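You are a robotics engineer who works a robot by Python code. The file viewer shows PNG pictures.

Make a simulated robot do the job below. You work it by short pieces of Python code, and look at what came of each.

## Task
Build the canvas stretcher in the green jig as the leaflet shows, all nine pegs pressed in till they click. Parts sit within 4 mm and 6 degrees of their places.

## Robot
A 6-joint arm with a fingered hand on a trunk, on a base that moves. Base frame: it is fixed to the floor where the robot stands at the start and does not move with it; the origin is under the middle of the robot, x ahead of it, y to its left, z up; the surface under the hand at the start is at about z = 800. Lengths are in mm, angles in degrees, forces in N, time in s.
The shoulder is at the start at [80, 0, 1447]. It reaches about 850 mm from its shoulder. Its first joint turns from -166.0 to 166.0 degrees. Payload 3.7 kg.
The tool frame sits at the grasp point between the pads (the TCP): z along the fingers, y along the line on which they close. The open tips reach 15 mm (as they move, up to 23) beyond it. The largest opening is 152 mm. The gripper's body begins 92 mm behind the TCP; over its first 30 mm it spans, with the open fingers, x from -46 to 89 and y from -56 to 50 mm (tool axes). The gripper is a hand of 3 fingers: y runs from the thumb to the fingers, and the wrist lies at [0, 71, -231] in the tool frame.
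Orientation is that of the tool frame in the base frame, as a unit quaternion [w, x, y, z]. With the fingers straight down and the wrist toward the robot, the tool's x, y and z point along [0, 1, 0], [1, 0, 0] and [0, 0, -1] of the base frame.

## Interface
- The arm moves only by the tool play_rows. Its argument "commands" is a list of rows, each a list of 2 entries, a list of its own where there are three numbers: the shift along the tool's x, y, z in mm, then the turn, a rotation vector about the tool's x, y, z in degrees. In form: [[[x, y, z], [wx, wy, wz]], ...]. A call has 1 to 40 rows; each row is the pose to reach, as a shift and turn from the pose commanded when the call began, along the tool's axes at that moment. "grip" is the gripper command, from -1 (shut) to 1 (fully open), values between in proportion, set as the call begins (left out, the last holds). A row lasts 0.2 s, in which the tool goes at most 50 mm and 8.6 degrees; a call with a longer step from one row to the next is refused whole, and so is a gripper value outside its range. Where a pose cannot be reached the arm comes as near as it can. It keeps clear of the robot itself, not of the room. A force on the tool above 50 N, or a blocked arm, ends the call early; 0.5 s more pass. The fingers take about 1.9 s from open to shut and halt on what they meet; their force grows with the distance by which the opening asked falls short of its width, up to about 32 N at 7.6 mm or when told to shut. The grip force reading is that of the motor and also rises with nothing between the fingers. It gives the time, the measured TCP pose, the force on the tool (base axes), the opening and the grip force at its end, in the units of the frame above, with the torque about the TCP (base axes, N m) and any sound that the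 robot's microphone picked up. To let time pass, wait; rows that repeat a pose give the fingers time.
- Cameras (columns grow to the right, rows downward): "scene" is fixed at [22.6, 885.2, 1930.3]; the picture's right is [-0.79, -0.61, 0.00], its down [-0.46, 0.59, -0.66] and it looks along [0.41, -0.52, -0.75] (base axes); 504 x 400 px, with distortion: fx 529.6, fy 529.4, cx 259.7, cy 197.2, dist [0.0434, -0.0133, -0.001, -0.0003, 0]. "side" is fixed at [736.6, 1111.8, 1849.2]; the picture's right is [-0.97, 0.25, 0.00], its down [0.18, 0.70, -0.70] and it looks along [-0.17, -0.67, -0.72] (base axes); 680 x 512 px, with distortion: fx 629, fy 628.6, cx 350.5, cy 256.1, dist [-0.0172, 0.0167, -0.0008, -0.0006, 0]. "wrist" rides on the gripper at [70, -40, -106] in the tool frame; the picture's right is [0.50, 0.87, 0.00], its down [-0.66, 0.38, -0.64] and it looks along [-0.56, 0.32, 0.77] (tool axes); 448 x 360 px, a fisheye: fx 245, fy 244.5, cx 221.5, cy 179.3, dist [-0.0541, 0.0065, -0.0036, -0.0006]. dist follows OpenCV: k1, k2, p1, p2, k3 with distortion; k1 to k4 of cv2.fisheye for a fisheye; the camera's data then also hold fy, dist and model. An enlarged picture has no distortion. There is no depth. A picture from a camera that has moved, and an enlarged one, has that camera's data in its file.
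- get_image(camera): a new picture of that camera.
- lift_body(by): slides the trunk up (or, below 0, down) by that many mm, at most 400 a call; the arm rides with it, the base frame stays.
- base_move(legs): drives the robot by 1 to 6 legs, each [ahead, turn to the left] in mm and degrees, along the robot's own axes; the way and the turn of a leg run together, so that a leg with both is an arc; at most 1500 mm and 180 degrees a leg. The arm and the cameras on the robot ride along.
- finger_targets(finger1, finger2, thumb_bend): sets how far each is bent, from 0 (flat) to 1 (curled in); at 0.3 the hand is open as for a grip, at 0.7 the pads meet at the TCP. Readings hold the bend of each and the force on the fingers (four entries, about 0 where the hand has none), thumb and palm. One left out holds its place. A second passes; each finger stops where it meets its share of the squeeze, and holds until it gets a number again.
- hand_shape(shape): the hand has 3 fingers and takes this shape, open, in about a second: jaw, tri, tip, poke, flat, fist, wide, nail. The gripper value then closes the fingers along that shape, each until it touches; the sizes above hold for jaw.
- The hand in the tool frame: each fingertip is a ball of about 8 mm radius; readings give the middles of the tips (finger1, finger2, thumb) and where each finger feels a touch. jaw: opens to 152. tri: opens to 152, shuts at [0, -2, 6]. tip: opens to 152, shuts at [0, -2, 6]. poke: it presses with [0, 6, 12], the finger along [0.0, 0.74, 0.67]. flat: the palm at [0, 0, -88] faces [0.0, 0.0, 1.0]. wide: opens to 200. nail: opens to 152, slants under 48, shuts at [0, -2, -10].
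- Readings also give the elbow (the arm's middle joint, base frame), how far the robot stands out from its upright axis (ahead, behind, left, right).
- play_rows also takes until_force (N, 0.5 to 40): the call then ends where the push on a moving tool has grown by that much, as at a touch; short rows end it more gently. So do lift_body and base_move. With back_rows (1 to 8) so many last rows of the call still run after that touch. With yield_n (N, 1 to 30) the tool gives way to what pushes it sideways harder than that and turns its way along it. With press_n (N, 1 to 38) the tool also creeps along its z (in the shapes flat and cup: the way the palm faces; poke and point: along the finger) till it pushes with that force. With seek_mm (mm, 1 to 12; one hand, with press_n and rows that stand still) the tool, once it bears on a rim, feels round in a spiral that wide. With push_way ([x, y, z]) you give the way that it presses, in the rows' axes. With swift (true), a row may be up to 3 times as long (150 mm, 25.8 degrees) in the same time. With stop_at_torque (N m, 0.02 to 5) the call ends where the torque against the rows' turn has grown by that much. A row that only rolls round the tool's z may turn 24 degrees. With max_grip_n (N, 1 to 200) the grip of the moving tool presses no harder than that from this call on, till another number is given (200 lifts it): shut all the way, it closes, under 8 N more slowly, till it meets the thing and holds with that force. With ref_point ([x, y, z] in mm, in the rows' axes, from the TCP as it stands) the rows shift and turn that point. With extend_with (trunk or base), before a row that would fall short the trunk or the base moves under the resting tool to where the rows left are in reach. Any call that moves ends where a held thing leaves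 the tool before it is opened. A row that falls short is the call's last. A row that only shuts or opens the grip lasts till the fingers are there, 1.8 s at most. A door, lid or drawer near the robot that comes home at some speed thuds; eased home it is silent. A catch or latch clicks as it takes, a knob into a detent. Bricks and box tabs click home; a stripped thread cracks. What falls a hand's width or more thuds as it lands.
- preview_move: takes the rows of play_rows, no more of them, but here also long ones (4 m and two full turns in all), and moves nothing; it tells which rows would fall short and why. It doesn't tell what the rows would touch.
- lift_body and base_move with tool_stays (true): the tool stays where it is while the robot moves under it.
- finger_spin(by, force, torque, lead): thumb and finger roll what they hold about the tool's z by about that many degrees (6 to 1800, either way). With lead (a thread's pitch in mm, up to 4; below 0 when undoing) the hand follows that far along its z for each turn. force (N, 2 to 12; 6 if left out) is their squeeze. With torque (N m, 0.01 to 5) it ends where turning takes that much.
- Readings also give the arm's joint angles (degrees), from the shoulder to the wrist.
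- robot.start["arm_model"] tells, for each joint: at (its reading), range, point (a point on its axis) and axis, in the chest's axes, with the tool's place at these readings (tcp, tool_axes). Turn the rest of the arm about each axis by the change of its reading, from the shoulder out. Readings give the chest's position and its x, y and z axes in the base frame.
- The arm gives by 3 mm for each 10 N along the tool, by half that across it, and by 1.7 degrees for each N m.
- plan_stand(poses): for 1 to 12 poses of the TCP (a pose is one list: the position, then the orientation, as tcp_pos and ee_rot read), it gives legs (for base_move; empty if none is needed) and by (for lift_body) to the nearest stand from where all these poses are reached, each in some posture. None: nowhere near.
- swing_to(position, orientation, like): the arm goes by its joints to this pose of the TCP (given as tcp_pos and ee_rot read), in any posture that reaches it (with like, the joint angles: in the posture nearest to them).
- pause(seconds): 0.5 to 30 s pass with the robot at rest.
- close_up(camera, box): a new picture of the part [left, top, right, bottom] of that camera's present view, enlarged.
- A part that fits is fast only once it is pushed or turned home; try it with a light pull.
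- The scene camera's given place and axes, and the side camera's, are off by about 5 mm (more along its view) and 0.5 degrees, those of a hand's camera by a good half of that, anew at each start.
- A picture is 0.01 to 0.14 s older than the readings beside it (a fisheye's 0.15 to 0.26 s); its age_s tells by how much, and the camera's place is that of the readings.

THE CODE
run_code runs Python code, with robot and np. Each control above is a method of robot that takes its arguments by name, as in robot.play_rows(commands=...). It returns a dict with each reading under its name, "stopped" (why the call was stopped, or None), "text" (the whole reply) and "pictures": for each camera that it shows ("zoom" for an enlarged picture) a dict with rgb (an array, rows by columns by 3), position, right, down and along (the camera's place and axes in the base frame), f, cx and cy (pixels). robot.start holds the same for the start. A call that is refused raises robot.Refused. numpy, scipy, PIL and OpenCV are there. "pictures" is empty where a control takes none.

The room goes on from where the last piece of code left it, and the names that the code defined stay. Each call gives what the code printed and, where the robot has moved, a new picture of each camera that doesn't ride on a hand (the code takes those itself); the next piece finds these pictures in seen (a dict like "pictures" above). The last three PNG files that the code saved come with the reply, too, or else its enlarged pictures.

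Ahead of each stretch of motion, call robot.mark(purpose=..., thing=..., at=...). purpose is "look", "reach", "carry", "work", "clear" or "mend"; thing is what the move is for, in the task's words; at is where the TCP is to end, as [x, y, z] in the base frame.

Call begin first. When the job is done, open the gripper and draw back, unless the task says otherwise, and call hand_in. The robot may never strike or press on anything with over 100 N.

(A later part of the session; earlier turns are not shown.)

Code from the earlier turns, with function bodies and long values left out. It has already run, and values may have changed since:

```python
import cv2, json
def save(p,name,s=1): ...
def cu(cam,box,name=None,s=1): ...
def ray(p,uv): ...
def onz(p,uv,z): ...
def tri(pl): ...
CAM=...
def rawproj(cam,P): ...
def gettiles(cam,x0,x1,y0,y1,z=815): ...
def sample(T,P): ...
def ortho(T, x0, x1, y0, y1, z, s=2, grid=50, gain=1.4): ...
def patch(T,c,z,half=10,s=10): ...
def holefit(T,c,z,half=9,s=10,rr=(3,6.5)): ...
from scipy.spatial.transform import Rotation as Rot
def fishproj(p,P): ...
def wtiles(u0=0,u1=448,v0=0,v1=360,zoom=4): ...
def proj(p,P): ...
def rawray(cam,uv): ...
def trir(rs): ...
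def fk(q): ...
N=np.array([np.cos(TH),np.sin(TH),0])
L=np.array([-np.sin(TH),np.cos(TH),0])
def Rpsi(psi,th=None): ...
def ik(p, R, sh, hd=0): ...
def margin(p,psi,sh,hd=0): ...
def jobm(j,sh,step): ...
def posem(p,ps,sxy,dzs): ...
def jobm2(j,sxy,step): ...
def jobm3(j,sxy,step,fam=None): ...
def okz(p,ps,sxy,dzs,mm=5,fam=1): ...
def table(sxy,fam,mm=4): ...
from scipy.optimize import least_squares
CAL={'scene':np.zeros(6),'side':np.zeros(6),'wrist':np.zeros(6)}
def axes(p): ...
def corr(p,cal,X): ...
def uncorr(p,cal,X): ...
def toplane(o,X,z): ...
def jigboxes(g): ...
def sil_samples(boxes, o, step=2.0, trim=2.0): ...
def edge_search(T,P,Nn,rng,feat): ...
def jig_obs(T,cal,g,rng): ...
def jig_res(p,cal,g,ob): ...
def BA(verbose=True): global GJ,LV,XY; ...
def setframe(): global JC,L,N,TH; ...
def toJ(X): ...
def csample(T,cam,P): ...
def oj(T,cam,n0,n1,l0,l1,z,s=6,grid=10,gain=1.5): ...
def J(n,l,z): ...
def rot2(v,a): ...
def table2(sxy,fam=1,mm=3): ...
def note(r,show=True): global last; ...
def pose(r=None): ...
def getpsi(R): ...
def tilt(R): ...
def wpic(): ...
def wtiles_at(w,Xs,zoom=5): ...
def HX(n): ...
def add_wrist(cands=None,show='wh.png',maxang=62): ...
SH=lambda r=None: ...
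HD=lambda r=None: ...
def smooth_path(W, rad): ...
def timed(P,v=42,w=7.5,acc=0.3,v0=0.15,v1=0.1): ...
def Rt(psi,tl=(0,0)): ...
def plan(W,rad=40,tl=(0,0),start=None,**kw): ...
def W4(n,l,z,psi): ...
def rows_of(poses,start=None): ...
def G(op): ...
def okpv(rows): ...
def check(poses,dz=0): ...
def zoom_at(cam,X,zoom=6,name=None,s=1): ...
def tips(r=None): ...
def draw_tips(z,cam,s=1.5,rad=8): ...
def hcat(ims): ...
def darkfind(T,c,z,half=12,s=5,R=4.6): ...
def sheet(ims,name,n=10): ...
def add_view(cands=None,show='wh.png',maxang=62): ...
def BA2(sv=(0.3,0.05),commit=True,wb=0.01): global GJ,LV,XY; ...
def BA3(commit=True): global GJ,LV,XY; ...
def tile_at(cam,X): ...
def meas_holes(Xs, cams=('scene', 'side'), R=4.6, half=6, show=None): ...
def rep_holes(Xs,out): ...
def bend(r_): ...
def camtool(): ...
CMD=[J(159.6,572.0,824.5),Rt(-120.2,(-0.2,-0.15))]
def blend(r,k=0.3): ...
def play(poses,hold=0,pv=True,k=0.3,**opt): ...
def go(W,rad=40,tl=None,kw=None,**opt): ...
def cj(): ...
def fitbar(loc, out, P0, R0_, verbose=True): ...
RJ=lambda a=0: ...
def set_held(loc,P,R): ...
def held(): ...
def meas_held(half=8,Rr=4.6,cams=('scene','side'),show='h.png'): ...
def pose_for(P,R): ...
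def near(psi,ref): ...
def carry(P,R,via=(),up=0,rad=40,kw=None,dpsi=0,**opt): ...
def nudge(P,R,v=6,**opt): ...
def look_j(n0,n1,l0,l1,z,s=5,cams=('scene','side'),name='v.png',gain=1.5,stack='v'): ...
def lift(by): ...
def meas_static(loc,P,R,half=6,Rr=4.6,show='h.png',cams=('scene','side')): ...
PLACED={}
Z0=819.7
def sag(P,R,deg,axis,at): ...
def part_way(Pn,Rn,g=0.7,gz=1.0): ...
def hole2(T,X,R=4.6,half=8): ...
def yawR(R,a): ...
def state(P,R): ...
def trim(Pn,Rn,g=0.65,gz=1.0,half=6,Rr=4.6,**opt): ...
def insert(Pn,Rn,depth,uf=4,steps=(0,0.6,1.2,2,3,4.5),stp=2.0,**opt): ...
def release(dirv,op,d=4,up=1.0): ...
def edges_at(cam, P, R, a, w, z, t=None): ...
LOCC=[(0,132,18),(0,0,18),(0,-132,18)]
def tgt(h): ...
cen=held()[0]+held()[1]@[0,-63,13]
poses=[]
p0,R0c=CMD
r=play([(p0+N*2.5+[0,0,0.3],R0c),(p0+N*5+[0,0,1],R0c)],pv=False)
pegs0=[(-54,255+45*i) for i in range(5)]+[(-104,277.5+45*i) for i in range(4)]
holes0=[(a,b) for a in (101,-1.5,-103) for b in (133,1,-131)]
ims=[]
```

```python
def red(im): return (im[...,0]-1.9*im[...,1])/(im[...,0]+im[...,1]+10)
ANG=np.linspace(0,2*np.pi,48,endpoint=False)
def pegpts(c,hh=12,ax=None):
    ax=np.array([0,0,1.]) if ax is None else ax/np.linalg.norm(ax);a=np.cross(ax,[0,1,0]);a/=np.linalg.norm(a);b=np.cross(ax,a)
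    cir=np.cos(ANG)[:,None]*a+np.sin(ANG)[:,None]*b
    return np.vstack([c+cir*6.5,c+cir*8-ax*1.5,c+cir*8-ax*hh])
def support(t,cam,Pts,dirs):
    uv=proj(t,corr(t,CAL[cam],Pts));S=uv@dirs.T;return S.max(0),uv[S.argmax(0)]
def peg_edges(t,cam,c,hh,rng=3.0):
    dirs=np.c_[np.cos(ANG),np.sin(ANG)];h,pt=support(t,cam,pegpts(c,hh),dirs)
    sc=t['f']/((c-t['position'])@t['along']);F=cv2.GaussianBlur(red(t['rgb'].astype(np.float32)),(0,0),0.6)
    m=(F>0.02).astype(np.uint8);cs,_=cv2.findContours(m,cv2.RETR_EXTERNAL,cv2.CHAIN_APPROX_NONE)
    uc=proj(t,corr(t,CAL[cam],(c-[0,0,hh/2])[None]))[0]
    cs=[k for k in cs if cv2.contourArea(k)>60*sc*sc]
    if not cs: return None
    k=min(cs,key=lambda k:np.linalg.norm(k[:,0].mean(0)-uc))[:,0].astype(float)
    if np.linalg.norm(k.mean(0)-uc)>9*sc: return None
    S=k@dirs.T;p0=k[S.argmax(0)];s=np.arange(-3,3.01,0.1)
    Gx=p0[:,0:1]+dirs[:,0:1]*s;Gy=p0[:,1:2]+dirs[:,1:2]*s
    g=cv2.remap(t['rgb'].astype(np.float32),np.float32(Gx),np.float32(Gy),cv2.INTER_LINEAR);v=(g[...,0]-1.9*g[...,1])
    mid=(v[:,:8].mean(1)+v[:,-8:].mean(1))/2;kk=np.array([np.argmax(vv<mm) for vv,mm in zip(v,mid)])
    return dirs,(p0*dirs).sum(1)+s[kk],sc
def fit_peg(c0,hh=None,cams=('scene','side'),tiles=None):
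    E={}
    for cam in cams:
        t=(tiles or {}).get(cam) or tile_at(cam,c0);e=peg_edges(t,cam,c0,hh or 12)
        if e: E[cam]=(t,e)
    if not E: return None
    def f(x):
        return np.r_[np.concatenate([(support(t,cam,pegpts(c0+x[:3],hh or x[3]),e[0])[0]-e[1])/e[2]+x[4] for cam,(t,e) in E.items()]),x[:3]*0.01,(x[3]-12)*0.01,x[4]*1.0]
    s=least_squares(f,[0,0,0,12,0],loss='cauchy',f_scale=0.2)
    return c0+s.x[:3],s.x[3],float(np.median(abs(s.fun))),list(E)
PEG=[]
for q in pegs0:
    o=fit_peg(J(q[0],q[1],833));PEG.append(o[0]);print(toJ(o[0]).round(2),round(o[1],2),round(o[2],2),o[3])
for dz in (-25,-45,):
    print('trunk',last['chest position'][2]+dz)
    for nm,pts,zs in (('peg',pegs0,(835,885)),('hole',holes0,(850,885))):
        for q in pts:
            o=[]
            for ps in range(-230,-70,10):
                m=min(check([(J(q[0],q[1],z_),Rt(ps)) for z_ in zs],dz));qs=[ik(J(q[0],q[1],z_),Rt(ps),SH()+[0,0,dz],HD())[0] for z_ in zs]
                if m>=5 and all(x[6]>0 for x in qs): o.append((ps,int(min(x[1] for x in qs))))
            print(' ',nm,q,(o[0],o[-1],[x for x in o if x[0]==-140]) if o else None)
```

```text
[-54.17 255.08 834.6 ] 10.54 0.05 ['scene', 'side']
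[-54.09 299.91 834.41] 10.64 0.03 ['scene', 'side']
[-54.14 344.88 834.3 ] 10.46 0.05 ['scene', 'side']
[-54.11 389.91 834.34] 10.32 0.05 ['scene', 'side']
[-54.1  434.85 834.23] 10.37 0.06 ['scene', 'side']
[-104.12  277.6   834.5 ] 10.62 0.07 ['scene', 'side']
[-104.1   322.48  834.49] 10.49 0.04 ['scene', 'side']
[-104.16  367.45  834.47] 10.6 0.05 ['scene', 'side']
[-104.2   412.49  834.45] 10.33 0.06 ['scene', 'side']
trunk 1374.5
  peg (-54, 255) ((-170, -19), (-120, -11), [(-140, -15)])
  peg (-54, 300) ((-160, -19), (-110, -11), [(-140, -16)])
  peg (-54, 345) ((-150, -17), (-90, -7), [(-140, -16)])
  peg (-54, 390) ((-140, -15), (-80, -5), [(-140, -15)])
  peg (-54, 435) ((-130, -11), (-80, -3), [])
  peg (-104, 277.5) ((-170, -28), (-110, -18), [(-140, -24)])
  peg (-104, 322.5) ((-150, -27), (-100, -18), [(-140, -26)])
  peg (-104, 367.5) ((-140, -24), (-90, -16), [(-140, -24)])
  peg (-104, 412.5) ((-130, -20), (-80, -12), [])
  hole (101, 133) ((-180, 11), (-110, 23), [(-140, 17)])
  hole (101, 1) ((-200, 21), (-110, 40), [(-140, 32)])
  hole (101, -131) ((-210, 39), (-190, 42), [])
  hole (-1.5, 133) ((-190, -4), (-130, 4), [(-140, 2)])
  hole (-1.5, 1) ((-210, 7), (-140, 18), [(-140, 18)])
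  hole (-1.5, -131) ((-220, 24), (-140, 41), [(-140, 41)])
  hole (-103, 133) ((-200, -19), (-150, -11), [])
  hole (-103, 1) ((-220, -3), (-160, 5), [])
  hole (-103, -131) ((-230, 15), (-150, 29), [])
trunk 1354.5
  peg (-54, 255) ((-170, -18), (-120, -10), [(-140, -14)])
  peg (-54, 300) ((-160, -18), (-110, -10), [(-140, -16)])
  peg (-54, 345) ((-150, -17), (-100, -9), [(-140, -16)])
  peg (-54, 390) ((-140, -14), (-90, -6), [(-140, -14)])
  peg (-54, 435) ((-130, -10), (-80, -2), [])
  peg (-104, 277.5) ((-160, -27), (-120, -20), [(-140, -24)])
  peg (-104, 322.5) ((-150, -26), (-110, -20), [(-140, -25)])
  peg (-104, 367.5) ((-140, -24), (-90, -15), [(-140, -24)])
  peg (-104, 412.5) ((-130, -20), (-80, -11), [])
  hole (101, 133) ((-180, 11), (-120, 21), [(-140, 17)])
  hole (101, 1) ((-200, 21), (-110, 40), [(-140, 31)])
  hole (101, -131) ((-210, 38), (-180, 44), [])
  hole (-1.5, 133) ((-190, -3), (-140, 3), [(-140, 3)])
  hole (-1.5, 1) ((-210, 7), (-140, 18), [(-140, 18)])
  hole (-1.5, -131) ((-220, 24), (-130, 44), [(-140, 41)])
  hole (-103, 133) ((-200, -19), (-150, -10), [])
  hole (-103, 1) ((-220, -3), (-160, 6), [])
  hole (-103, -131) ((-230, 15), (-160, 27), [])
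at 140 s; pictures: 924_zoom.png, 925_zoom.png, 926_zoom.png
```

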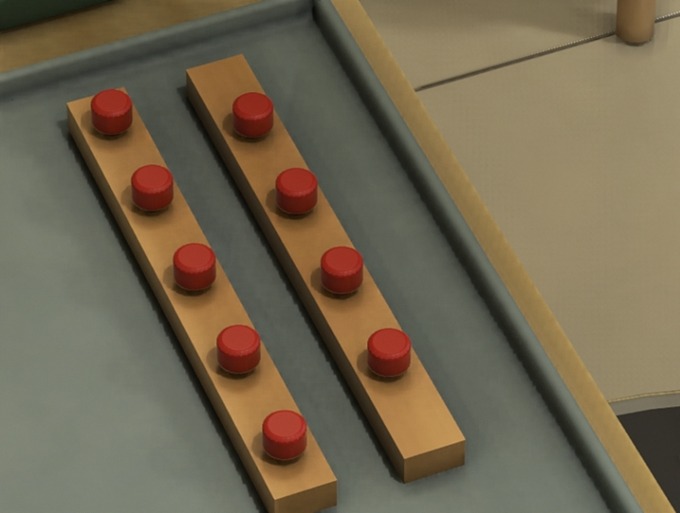

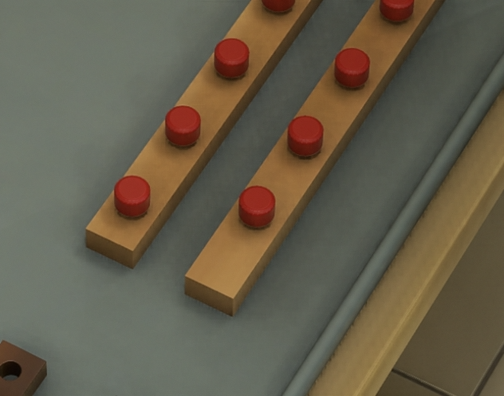

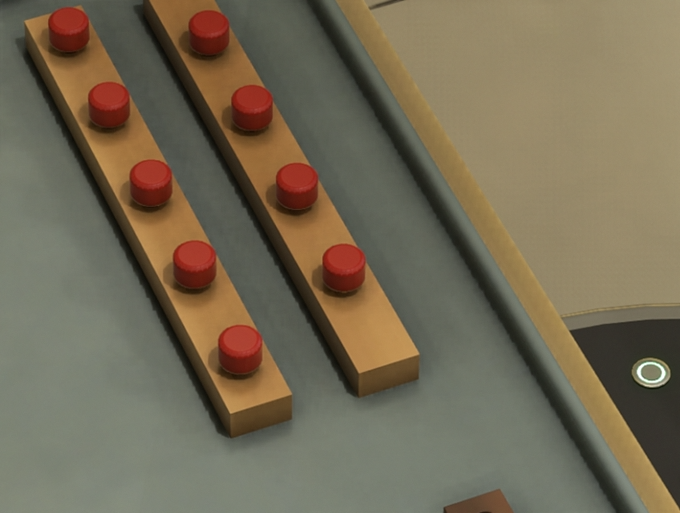

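```python
c=cj();t=toJ(PEG[0])
robot.mark(purpose='reach',thing='peg 1',at=J(t[0],t[1],836.5).round().tolist())
r=go([W4(c[0]+1,c[1]-0.5,866,c[3])],kw=dict(v=14,acc=0.4,v1=0.5))
r=go([W4(c[0]+1,c[1],884,c[3]-2),W4(-20,120,886,-150),W4(t[0],t[1],884,-140)],rad=[(12,30),(80,60)],tl=(0,0),grip=G(30),kw=dict(acc=0.25,v0=0.2,v1=0.05))
r=lift(-30);print(r['fingertips'],toJ(tips()).round(1))
HOLES={'FL':(100.9,133.8),'FM':(100.9,1.4),'FR':(100.7,-130.6),'ML':(-1.7,132.9),'MM':(-1.8,0.9),'MR':(-1.8,-131.1),'NL':(-103.1,134.1),'NM':(-103.1,1.3),'NR':(-103.3,-130.7)}
Xs=[J(*v,837.7) for v in HOLES.values()]
out=meas_holes(Xs,half=3,show='h.png');rep_holes(Xs,out);
p,R=pose();save(np.vstack([hcat([draw_tips(zoom_at(c_,p+[0,0,0]),c_,s=1.3) for c_ in CAM])]),'f.png')
w=wpic();z=wtiles_at(w,p-[0,0,12],zoom=3)[0];save(draw_tips(z,'wrist',s=2),'w.png')
```

```text
t 141.1 J [  7.86 -61.88 865.8 ] psi -120.12 tilt [0.45 1.66] F [-0.2, -0.2, 0.9] M [-0.01, 0.03, -0.03] open 43.5 grip 0.0 [0.0, 0.1, 0.0, 0.0, 0.1, 0.1] chest 1399.5 q [60.9, 36.2, 0.0, 51.1, 36.1, -104.4, 69.7] STOP None {"joints allow a turn about the tool's z of": [100.0, -40.0]}
   err [ 0.26  1.02 -0.2 ]
t 143.8 J [-52.95 254.6  884.8 ] psi -140.06 tilt [-0.3   0.17] F [0.1, 0.3, -0.8] M [-0.03, 0.01, 0.01] open 30.2 grip 0.1 [0.1, 0.0, 0.1, 0.1, 0.0, 0.0] chest 1399.5 q [24.7, -14.3, 0.0, 124.3, 32.9, -86.9, 126.7] STOP None {"joints allow a turn about the tool's z of": [40.0, -40.0]}
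   err [ 1.22 -0.48  0.8 ]
t 144.7 J [-53.22 254.13 855.7 ] psi -140.06 tilt [-0.25  0.27] F [0.1, -0.1, -0.7] M [-0.01, 0.01, -0.01] open 30.2 grip 0.0 [0.0, 0.0, 0.0, 0.0, 0.0, 0.1] chest 1370.8 q [24.8, -14.4, 0.0, 123.9, 33.0, -86.5, 126.4] STOP None {}
[[20.6, 10.7, 6.6], [-20.9, 10.8, 6.5], [0.1, -23.1, 6.2]] [[-48.2 231.4 849.2]
 [-74.9 263.2 849.3]
 [-35.5 268.9 849.4]]
  pred [100.9 133.8 837.7]  scene [100.71 133.7 ] side [100.89 133.77]  TRI [100.84 133.46 837.44]
  pred [100.9   1.4 837.7]  scene [100.64   1.35] side [100.8    1.02]  TRI [100.77   1.07 837.58]
  pred [ 100.7 -130.6  837.7]  scene [ 100.65 -130.78] side [ 100.62 -130.8 ]  TRI [ 100.63 -130.73  837.74]
  pred [ -1.7 132.9 837.7]  side [ -1.7  132.79]
  pred [ -1.8   0.9 837.7]  side [-1.76  0.75]
  pred [  -1.8 -131.1  837.7]  side [  -1.91 -131.21]
  pred [-103.1  134.1  837.7]  scene [-103.27  134.02]
  pred [-103.1    1.3  837.7] 
  pred [-103.3 -130.7  837.7]  scene [-103.18 -130.63] side [-103.36 -130.62]  TRI [-103.28 -130.32  837.95]
at 145 s; pictures: scene, side, h.png, f.png, w.png
```

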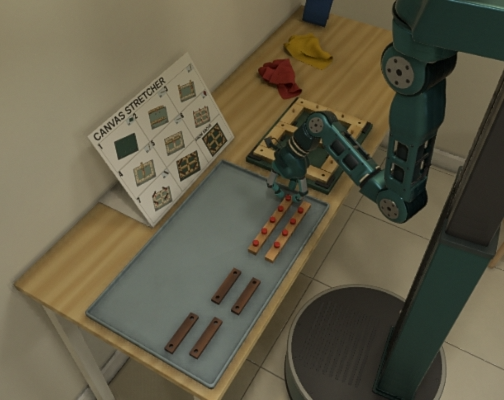

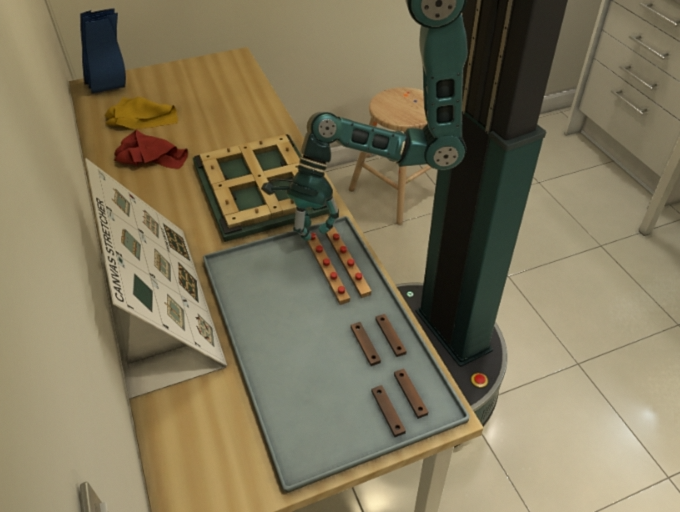

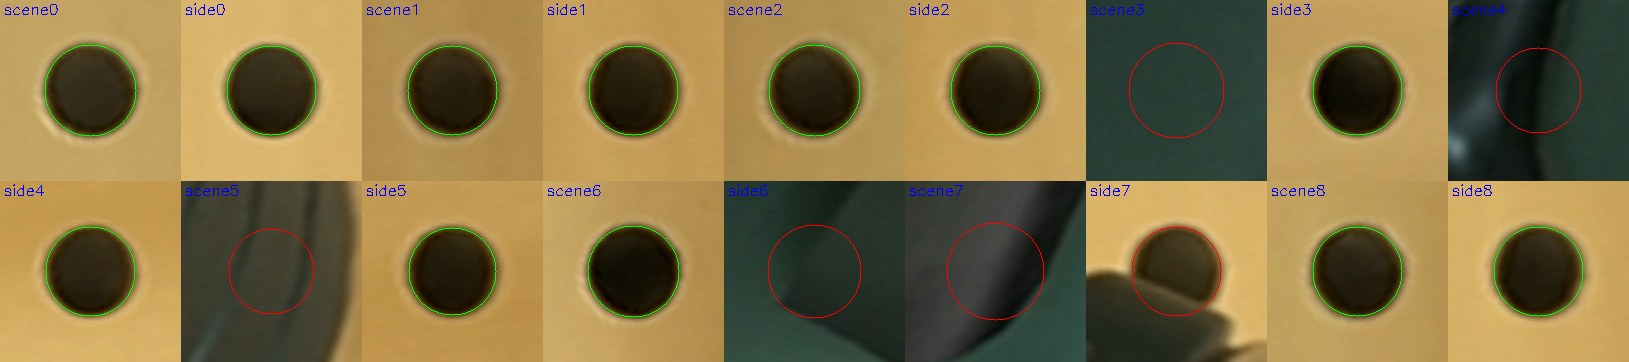

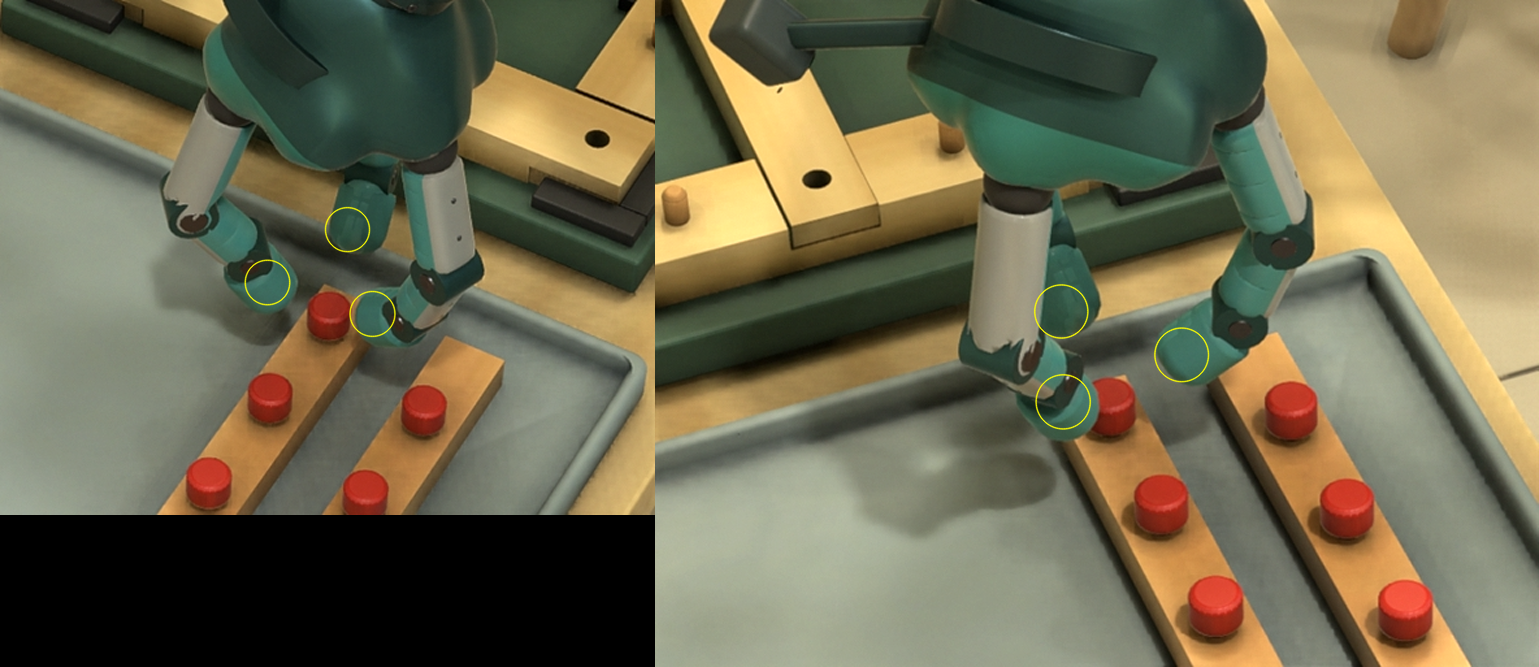

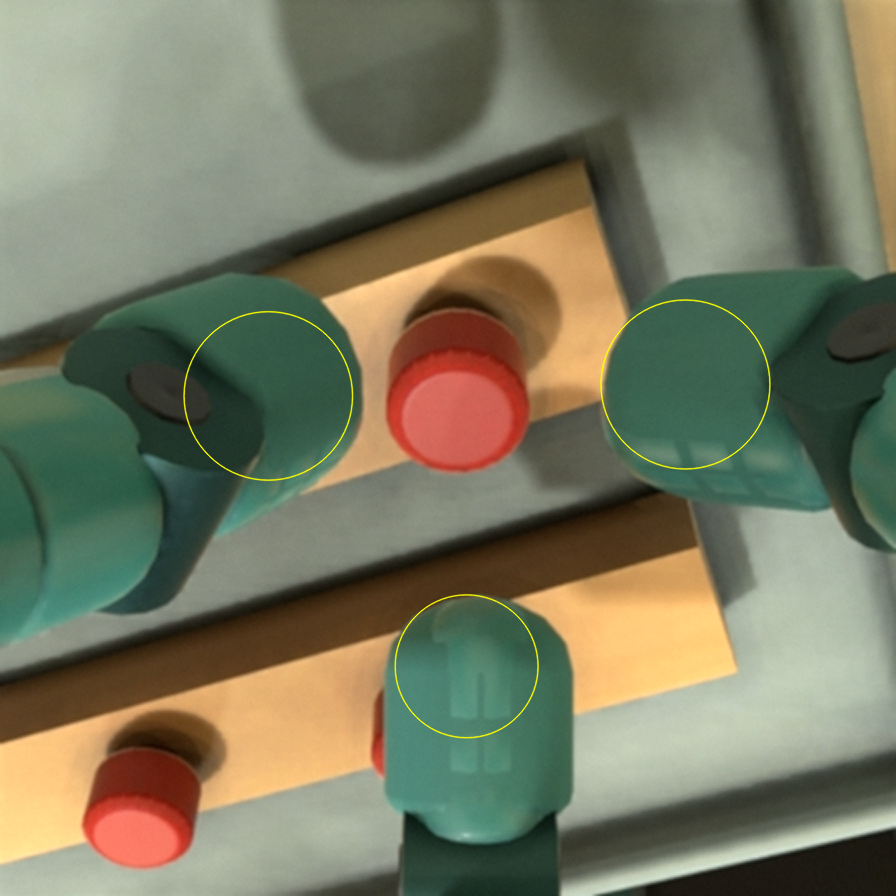

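```python
CMD[0]=J(-54.2,253.6,855.3)
r=go([W4(t[0],t[1],846,-140),W4(t[0],t[1],836.3,-140)],rad=4,tl=(0,0),kw=dict(v=8,acc=0.5));print(toJ(tips()).round(1))
MOUNT_R=Rot.from_rotvec(np.radians([-36.32,-20.88,57.42])).as_matrix();MOUNT_P=np.array([70,-40,-106.])
def toolpic(t):
    d=dict(t);d['position']=MOUNT_P.copy();d['right'],d['down'],d['along']=MOUNT_R.T;return d
def wtool(Xt,zoom=4):
    w=toolpic(wpic());t=wtiles_at(w,corr(w,CAL['wrist'],np.atleast_2d(np.array(Xt,float))),zoom=zoom)[0];return toolpic(t)
def draw_tool(t,s=2,pts=()):
    im=cv2.resize(np.clip(t['rgb']*1.2,0,255).astype(np.uint8),None,fx=s,fy=s,interpolation=cv2.INTER_CUBIC)
    for X in corr(t,CAL['wrist'],np.array(last['fingertips'],float)):
        u,v=(proj(t,X)[0]+0.5)*s-0.5;rr=8*t['f']/((X-t['position'])@t['along'])*s;cv2.circle(im,(int(u*16),int(v*16)),int(rr*16),(255,255,0),1,cv2.LINE_AA,4)
    if len(pts):
        for u,v in (proj(t,corr(t,CAL['wrist'],np.array(pts,float)))+0.5)*s-0.5: cv2.circle(im,(int(u),int(v)),1,(0,255,255),-1)
    return im
def peg_in_tool(z0=2.0,fixz=None):
    t=wtool([0,0,z0+4]);dirs=np.c_[np.cos(ANG),np.sin(ANG)]
    F=cv2.GaussianBlur(red(t['rgb'].astype(np.float32)),(0,0),0.8);m=(F>-0.03).astype(np.uint8);cs,_=cv2.findContours(m,cv2.RETR_EXTERNAL,cv2.CHAIN_APPROX_NONE)
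    uc=proj(t,corr(t,CAL['wrist'],np.array([[0,0,z0+4.]])))[0];cs=[k for k in cs if cv2.contourArea(k)>3000]
    if not cs: return None,t
    k=min(cs,key=lambda k:np.linalg.norm(k[:,0].mean(0)-uc))[:,0].astype(float);h=(k@dirs.T).max(0)+0.5;sc=t['f']/137
    def pts(x): return pegpts(np.array([x[0],x[1],x[2]]),10.5,np.array([0,0,-1.]))
    def f(x): return np.r_[(support(t,'wrist',pts(x),dirs)[0]-h)/sc,(x[2]-(z0 if fixz is None else fixz))*(0.02 if fixz is None else 5)]
    s=least_squares(f,[0,0,z0],loss='cauchy',f_scale=0.15)
    return s.x,draw_tool(t,2,pts(s.x))
x,im=peg_in_tool(2.0);print(x);x,im=peg_in_tool(2.0,2.0);print(x);save(im,'w.png')
p,R=pose();save(np.vstack([hcat([draw_tips(zoom_at(c_,p+[0,0,0]),c_,s=1.3) for c_ in CAM])]),'f.png')
```

```text
t 145.8 J [-55.5  256.57 835.4 ] psi -140.06 tilt [ 0.1  -0.06] F [-0.1, 0.8, -0.3] M [0.02, 0.0, -0.02] open 30.2 grip 0.1 [0.1, 0.1, 0.1, 0.0, 0.0, 0.0] chest 1370.8 q [24.9, -15.5, 0.0, 120.4, 33.6, -82.6, 123.9] STOP None {"joints allow a turn about the tool's z of": [40.0, -50.0]}
   err [-1.33  1.49 -0.9 ]
[[-50.5 233.9 828.8]
 [-77.2 265.7 828.9]
 [-37.7 271.3 829.2]]
[-0.4859587  -0.14752863  7.04031532]
[ 2.1704179  -1.5152124   2.00554673]
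at 146 s; pictures: scene, side, w.png, f.png
```

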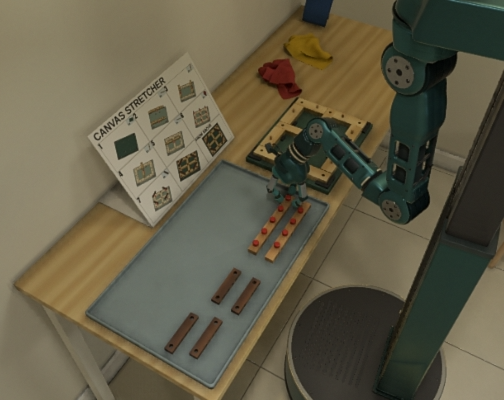

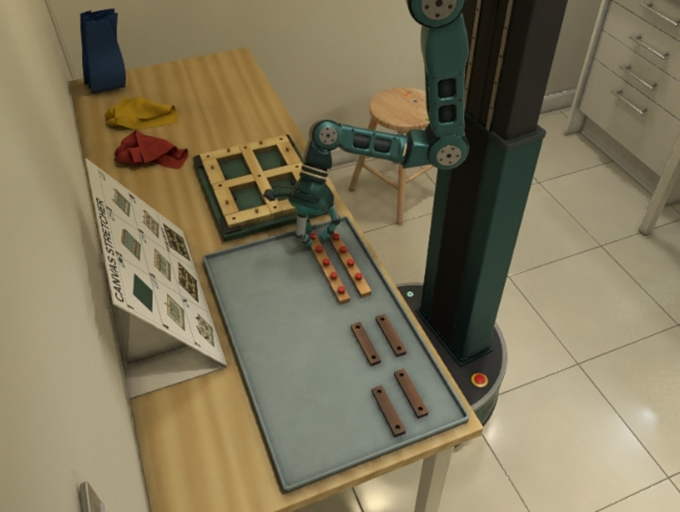

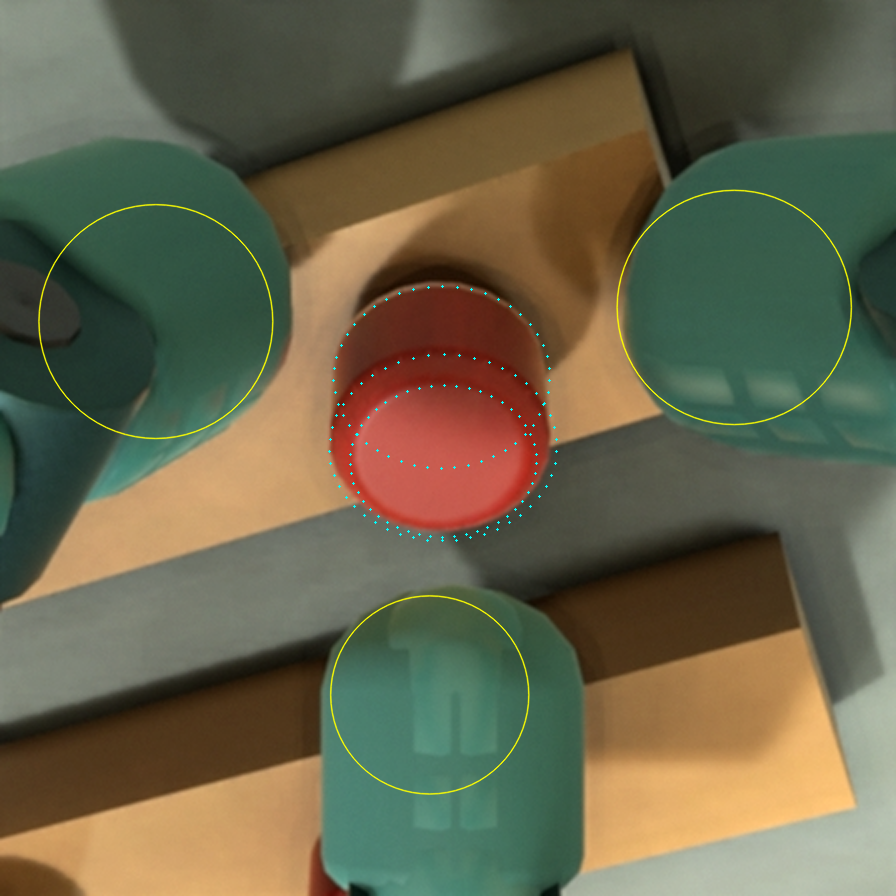

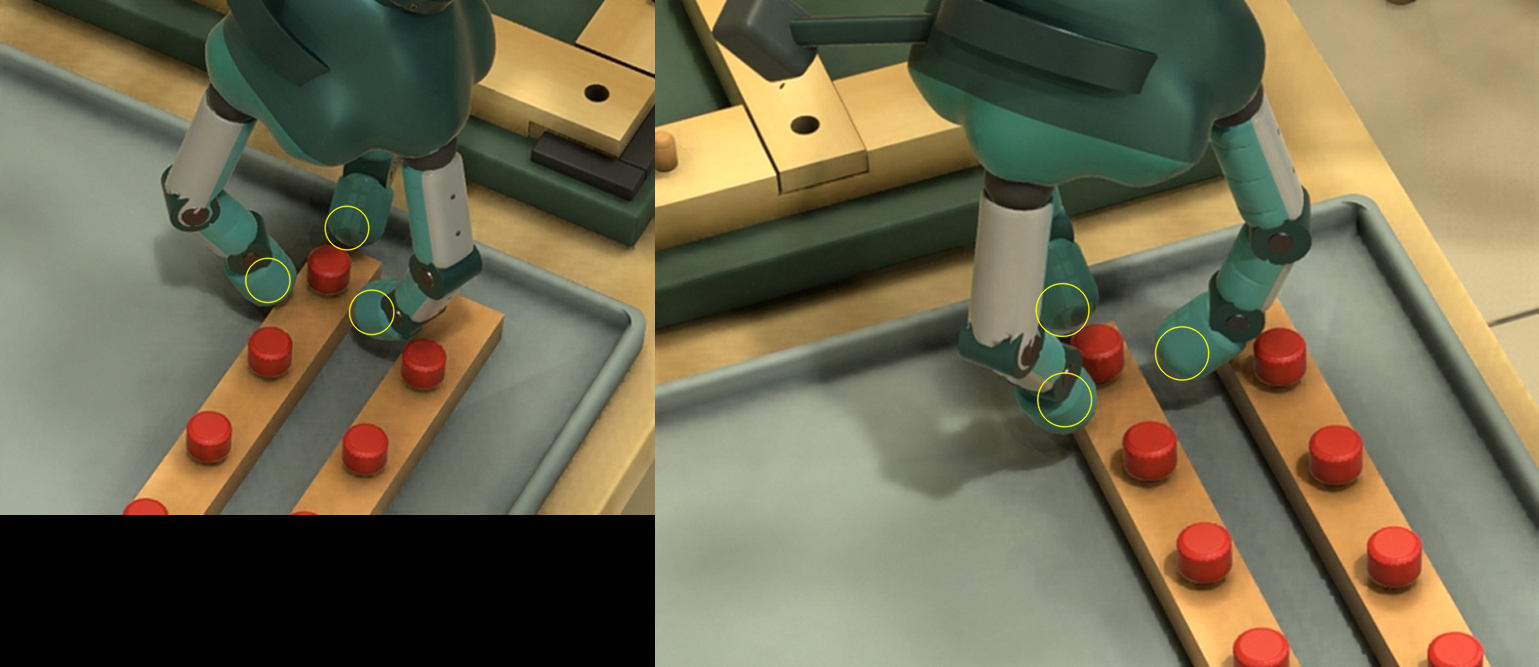

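```python
r=note(robot.finger_targets(finger1=0.71,finger2=0.71,thumb_bend=0.71));print(r['fingertips'],r['bend'])
x,im=peg_in_tool(2.0);print(x);x,im=peg_in_tool(2.0,2.0);print(x);save(im,'w.png')
p,R=pose();save(np.vstack([hcat([draw_tips(zoom_at(c_,p+[0,0,0]),c_,s=1.3) for c_ in CAM])]),'f.png')
```

```text
t 147.1 J [-52.37 257.35 839.2 ] psi -140.16 tilt [-0.02 -0.51] F [2.4, 6.4, 6.5] M [-0.15, -0.02, -0.07] open 7.0 grip 24.7 [21.3, 8.7, 0.0, 0.1, 21.2, 0.0] chest 1370.4 q [24.5, -15.3, 0.0, 120.9, 33.5, -82.7, 124.5] STOP None {'mean force': [1.37, 2.46, 3.87], 'touch': [[10.6, 7.8, 14.7], [-5.8, 5.5, 8.0], [0.7, -3.3, 8.2]]}
[[13.5, 7.7, 10.3], [-11.1, 6.4, 9.2], [0.0, -7.4, 6.3]] [0.64, 0.66, 0.69]
[-0.18234947  5.60953448  9.41272181]
[3.44879459 2.93638284 2.00371841]
at 147 s; pictures: scene, side, w.png, f.png
```

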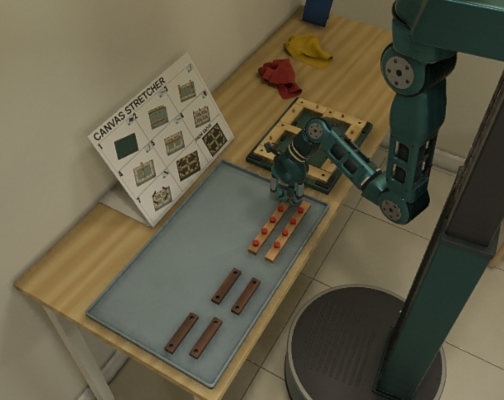

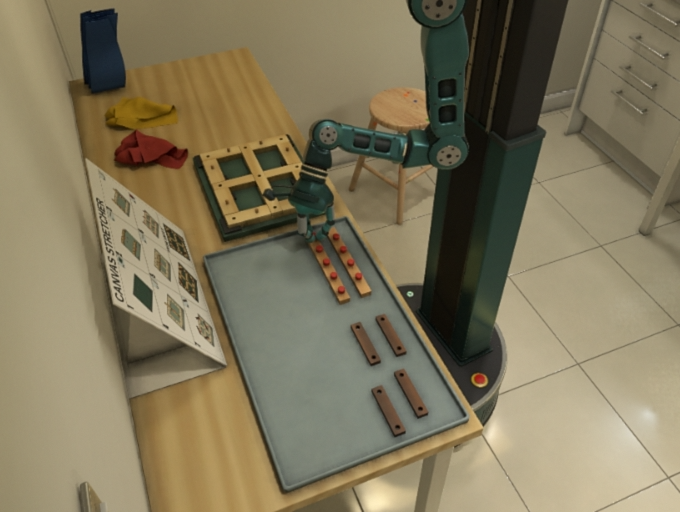

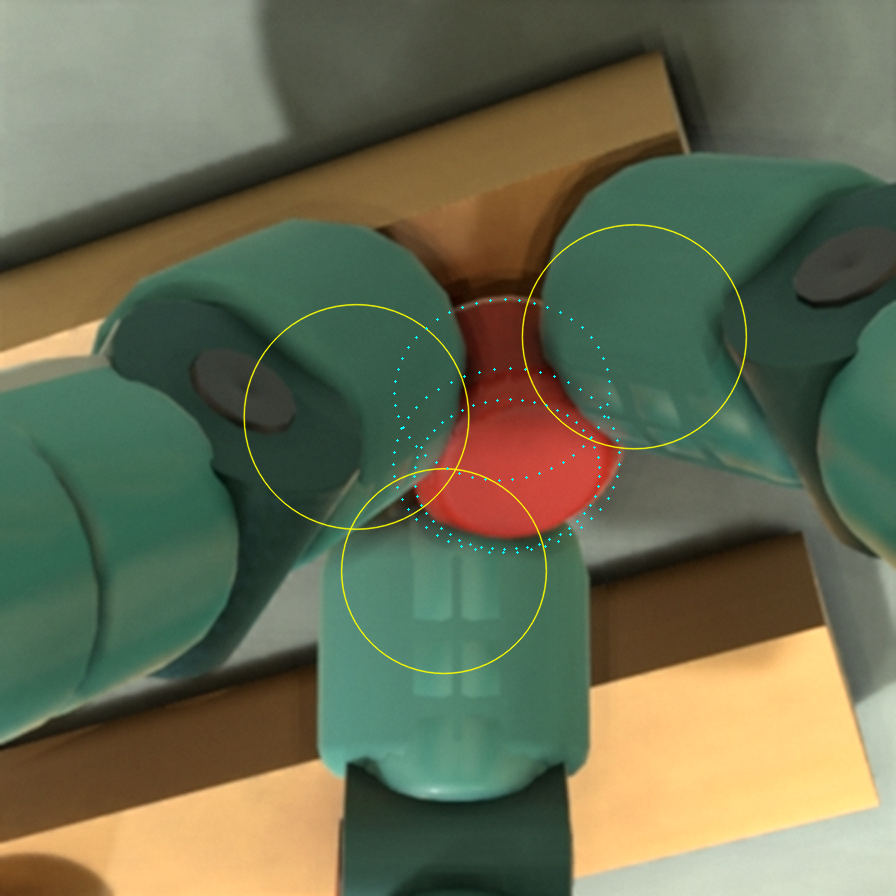

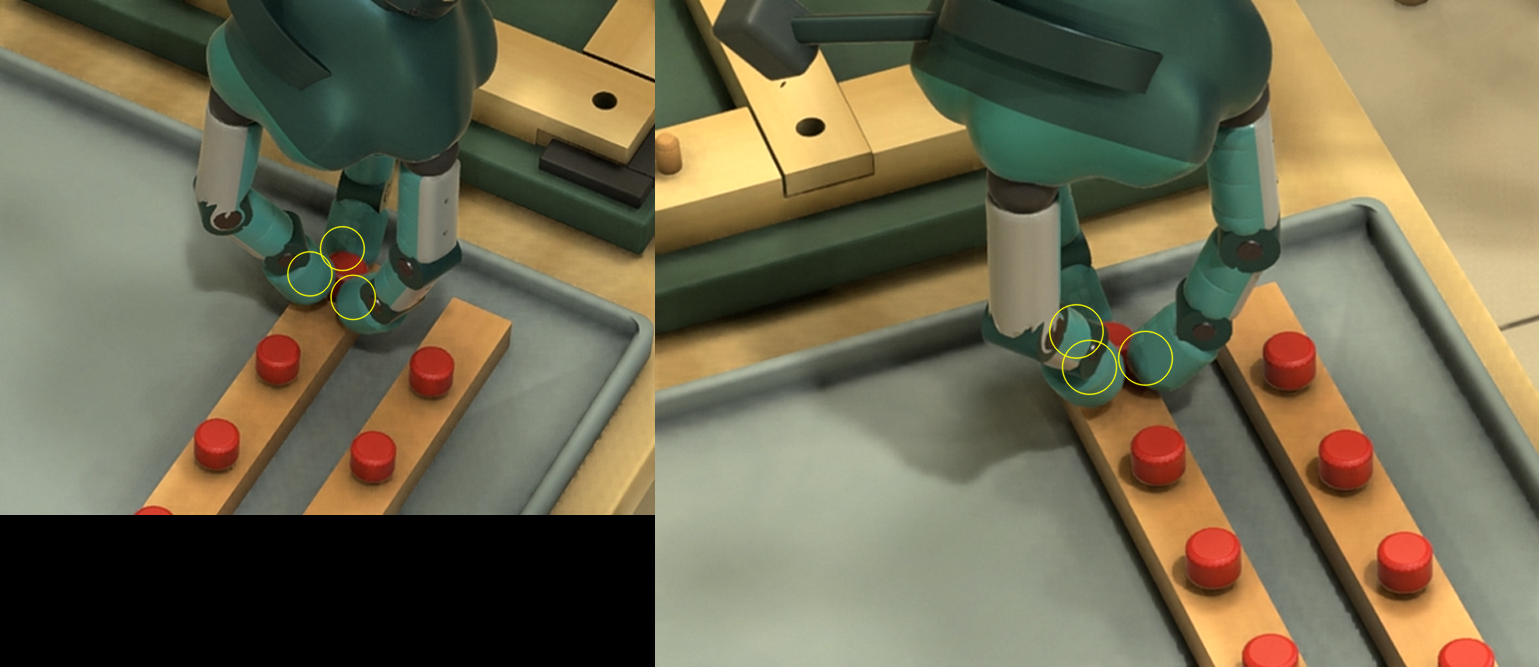

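```python
r=note(robot.finger_targets(finger1=0.705,finger2=0.705,thumb_bend=0.667));print(r['fingertips'],r['bend'])
x,im=peg_in_tool(2.0);print(x);x,im=peg_in_tool(2.0,2.0);print(x);save(im,'w.png')
```

```text
t 148.3 J [-54.38 255.2  837.4 ] psi -140.16 tilt [ 0.14 -0.21] F [-0.5, -0.1, 0.8] M [0.02, 0.0, 0.01] open 10.6 grip 12.1 [7.4, 4.6, 0.0, 0.0, 12.1, 0.0] chest 1370.4 q [25.0, -15.4, 0.0, 120.5, 33.8, -82.7, 123.8] STOP None {'mean force': [0.44, 0.63, 2.66], 'touch': [[7.2, 1.8, 6.8], [-4.1, 1.4, 6.3], [1.7, -12.8, 7.2]]}
[[10.4, 6.0, 5.5], [-9.2, 4.3, 5.3], [0.4, -16.9, 7.9]] [0.68, 0.69, 0.67]
[-0.7744789  -2.60680042  6.97366539]
[ 1.85875097 -3.89386818  2.00435057]
at 148 s; pictures: scene, side, w.png
```

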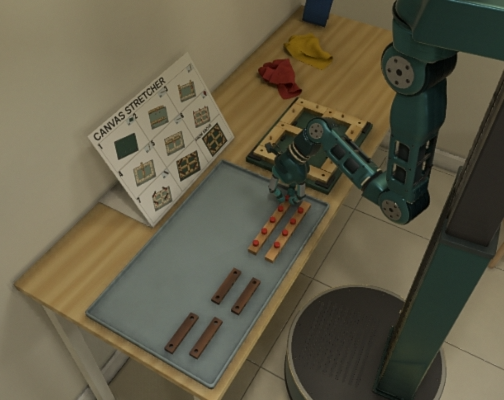

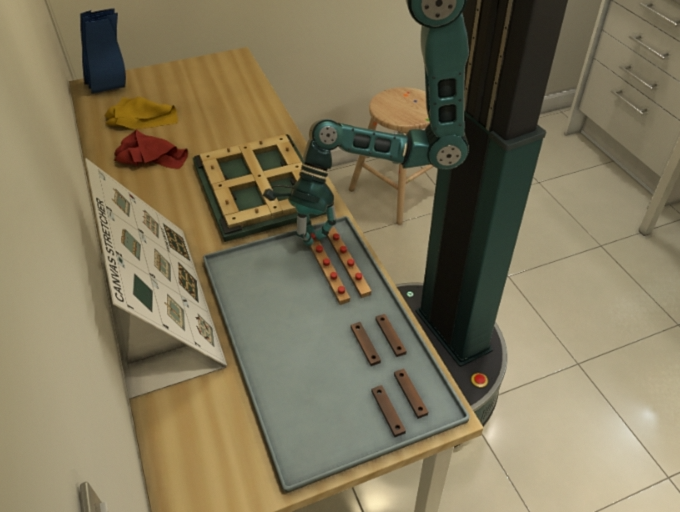

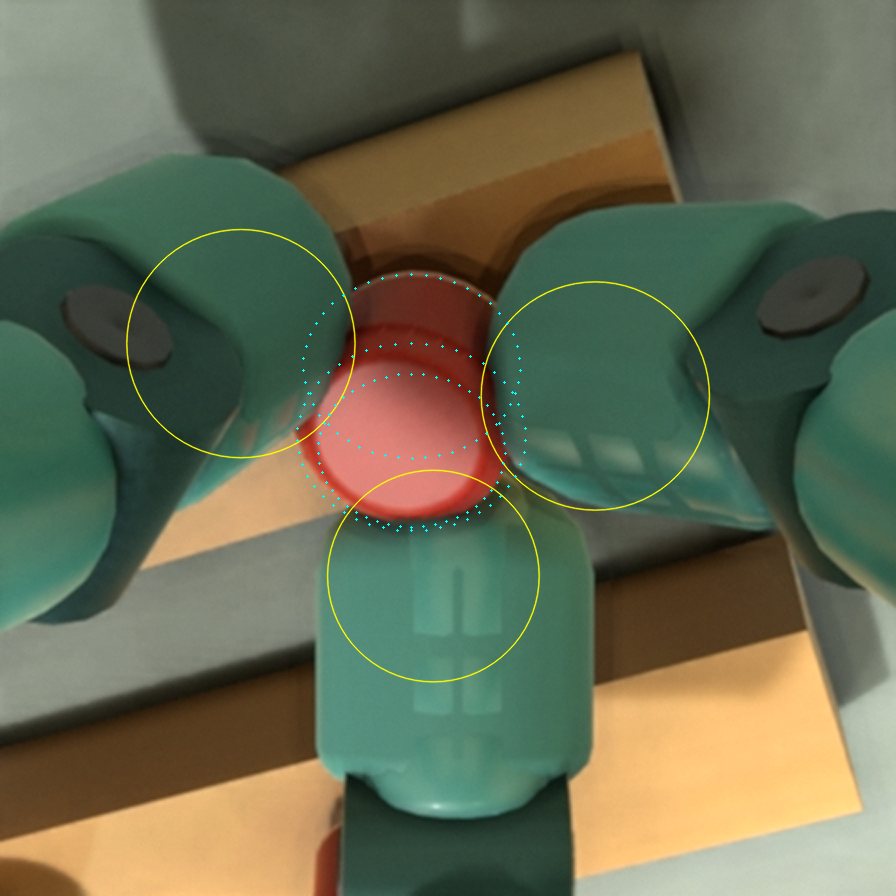

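```python
robot.mark(purpose='carry',thing='peg 1',at=J(-1.8,0.8,853).round().tolist())
p0,R0c=CMD
r=play([(p0+[0,0,d],R0c) for d in (2,6,12,20,30,40,48,52)],pv=False);print(r['fingertips'])
def crop_at(cam,X,half=22,sc=9,gain=1.5):
    z=zoom_at(cam,X);Xn=corr(z,CAL[cam],np.atleast_2d(X));u,v=proj(z,Xn)[0];k=z['f']/((Xn[0]-z['position'])@z['along']);n=int(2*half*sc)
    g=(np.arange(n)-(n-1)/2)/sc*k;gx,gy=np.meshgrid(u+g,v+g)
    return np.clip(cv2.remap(z['rgb'],np.float32(gx),np.float32(gy),cv2.INTER_CUBIC)*gain,0,255).astype(np.uint8)
p,R=pose();t_=wtool([0,0,16],zoom=4)
save(hcat([crop_at(c_,p-[0,0,16],half=28,sc=10) for c_ in CAM]+[draw_tool(t_,s=1.3)]),'f.png')
```

```text
t 149.7 J [-52.75 256.79 853.2 ] psi -140.16 tilt [ 0.2  -0.11] F [-0.3, 0.4, -0.3] M [-0.03, -0.04, -0.07] open 5.7 grip 0.1 [0.0, 0.0, 0.0, 0.0, 0.1, 0.0] chest 1370.4 q [24.5, -14.7, 0.0, 123.6, 33.3, -85.6, 126.3] STOP stopped in row 5: the held thing left the tool; the commanded pose is now the measured one {"joints allow a turn about the tool's z of": [30.0, -40.0], 'stopped in row 5': 'the held thing left the tool; the commanded pose is now the measured one'}
[[5.8, 4.1, 2.2], [-6.7, 4.7, 2.3], [-0.3, -14.6, 6.2]]
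at 150 s; pictures: scene, side, f.png
```

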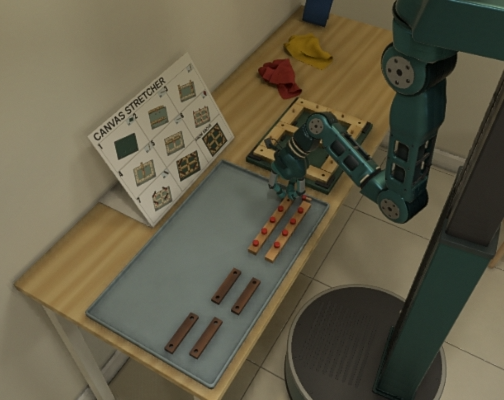

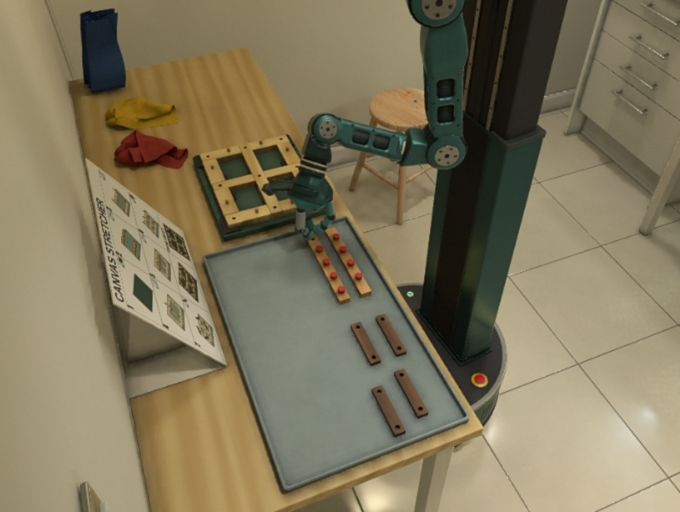

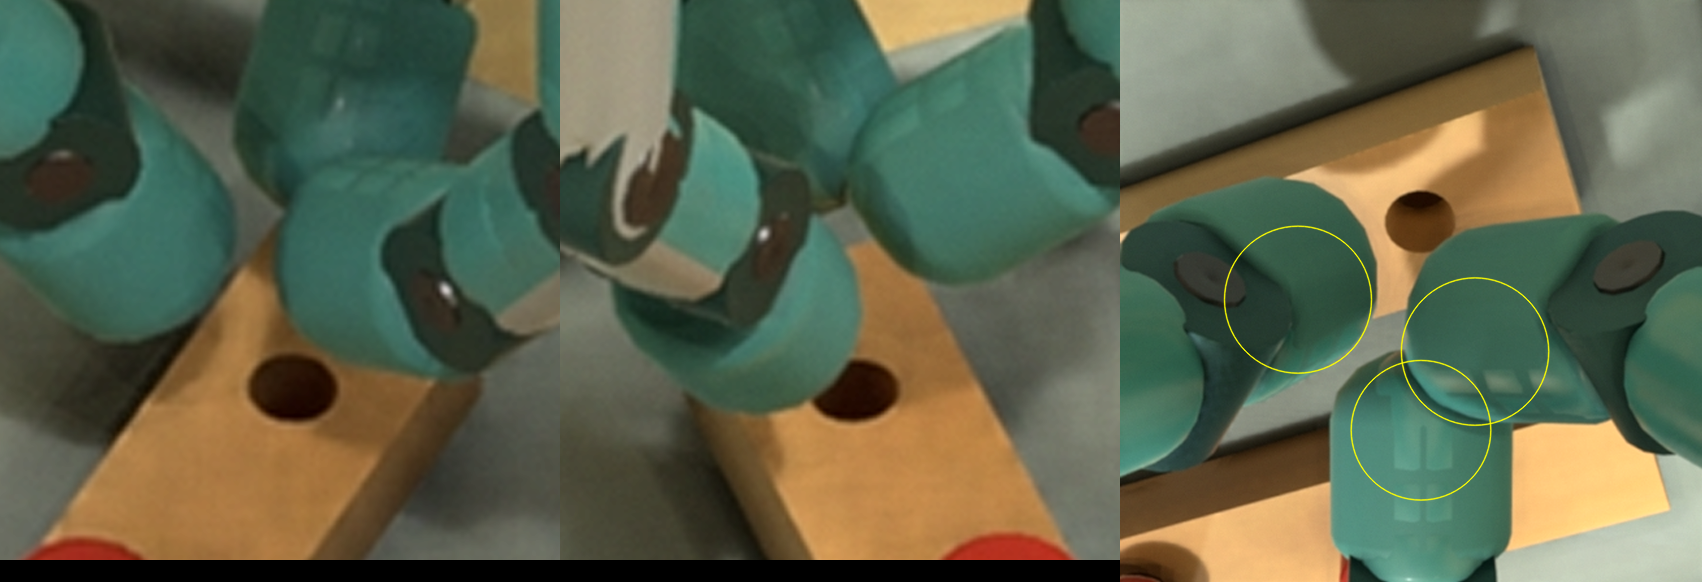

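```python
print(last['text'])
a=cu('scene',[200,110,400,270]);b=cu('side',[180,120,420,310]);w=wpic()
save(np.clip(cv2.resize(a['rgb'],None,fx=2.4,fy=2.4,interpolation=cv2.INTER_CUBIC)*1.4,0,255),'a.png');save(np.clip(cv2.resize(b['rgb'],None,fx=2,fy=2,interpolation=cv2.INTER_CUBIC)*1.3,0,255),'b.png');save(w,'w.png',2.5)
```

```text
time: 149.7
tcp_pos: [553.5, 62.7, 853.2]
ee_rot: [-0.002, 0.933, -0.361, 0.0]
contact_force: [-0.3, 0.4, -0.3]
moment: [-0.03, -0.04, -0.07]
opening: 5.7
finger_force: 0.1
shape: fingers
bend: [0.71, 0.71, 0.66]
finger forces: [0.0, 0.0, 0.0, 0.0, 0.1, 0.0]
fingertips: [[5.8, 4.1, 2.2], [-6.7, 4.7, 2.3], [-0.3, -14.6, 6.2]]
joint angles: [24.5, -14.7, 0.0, 123.6, 33.3, -85.6, 126.3]
elbow: [251.4, 54.5, 1030.0]
joints allow a turn about the tool's z of: [30.0, -40.0]
trunk travel left (down, up): [-732.0, 108.0]
robot x, y, heading: [223.7, 26.9, 14.0]
stands out: [427.0, 268.0, 304.0, 304.0]
chest position: [223.8, 27.2, 1370.4]
chest axes: [[0.97, 0.2431, 0.0001], [-0.2431, 0.97, 0.0001], [-0.0001, -0.0001, 1.0]]
stopped in row 5: the held thing left the tool; the commanded pose is now the measured one
at 150 s; pictures: a.png, b.png, w.png
```

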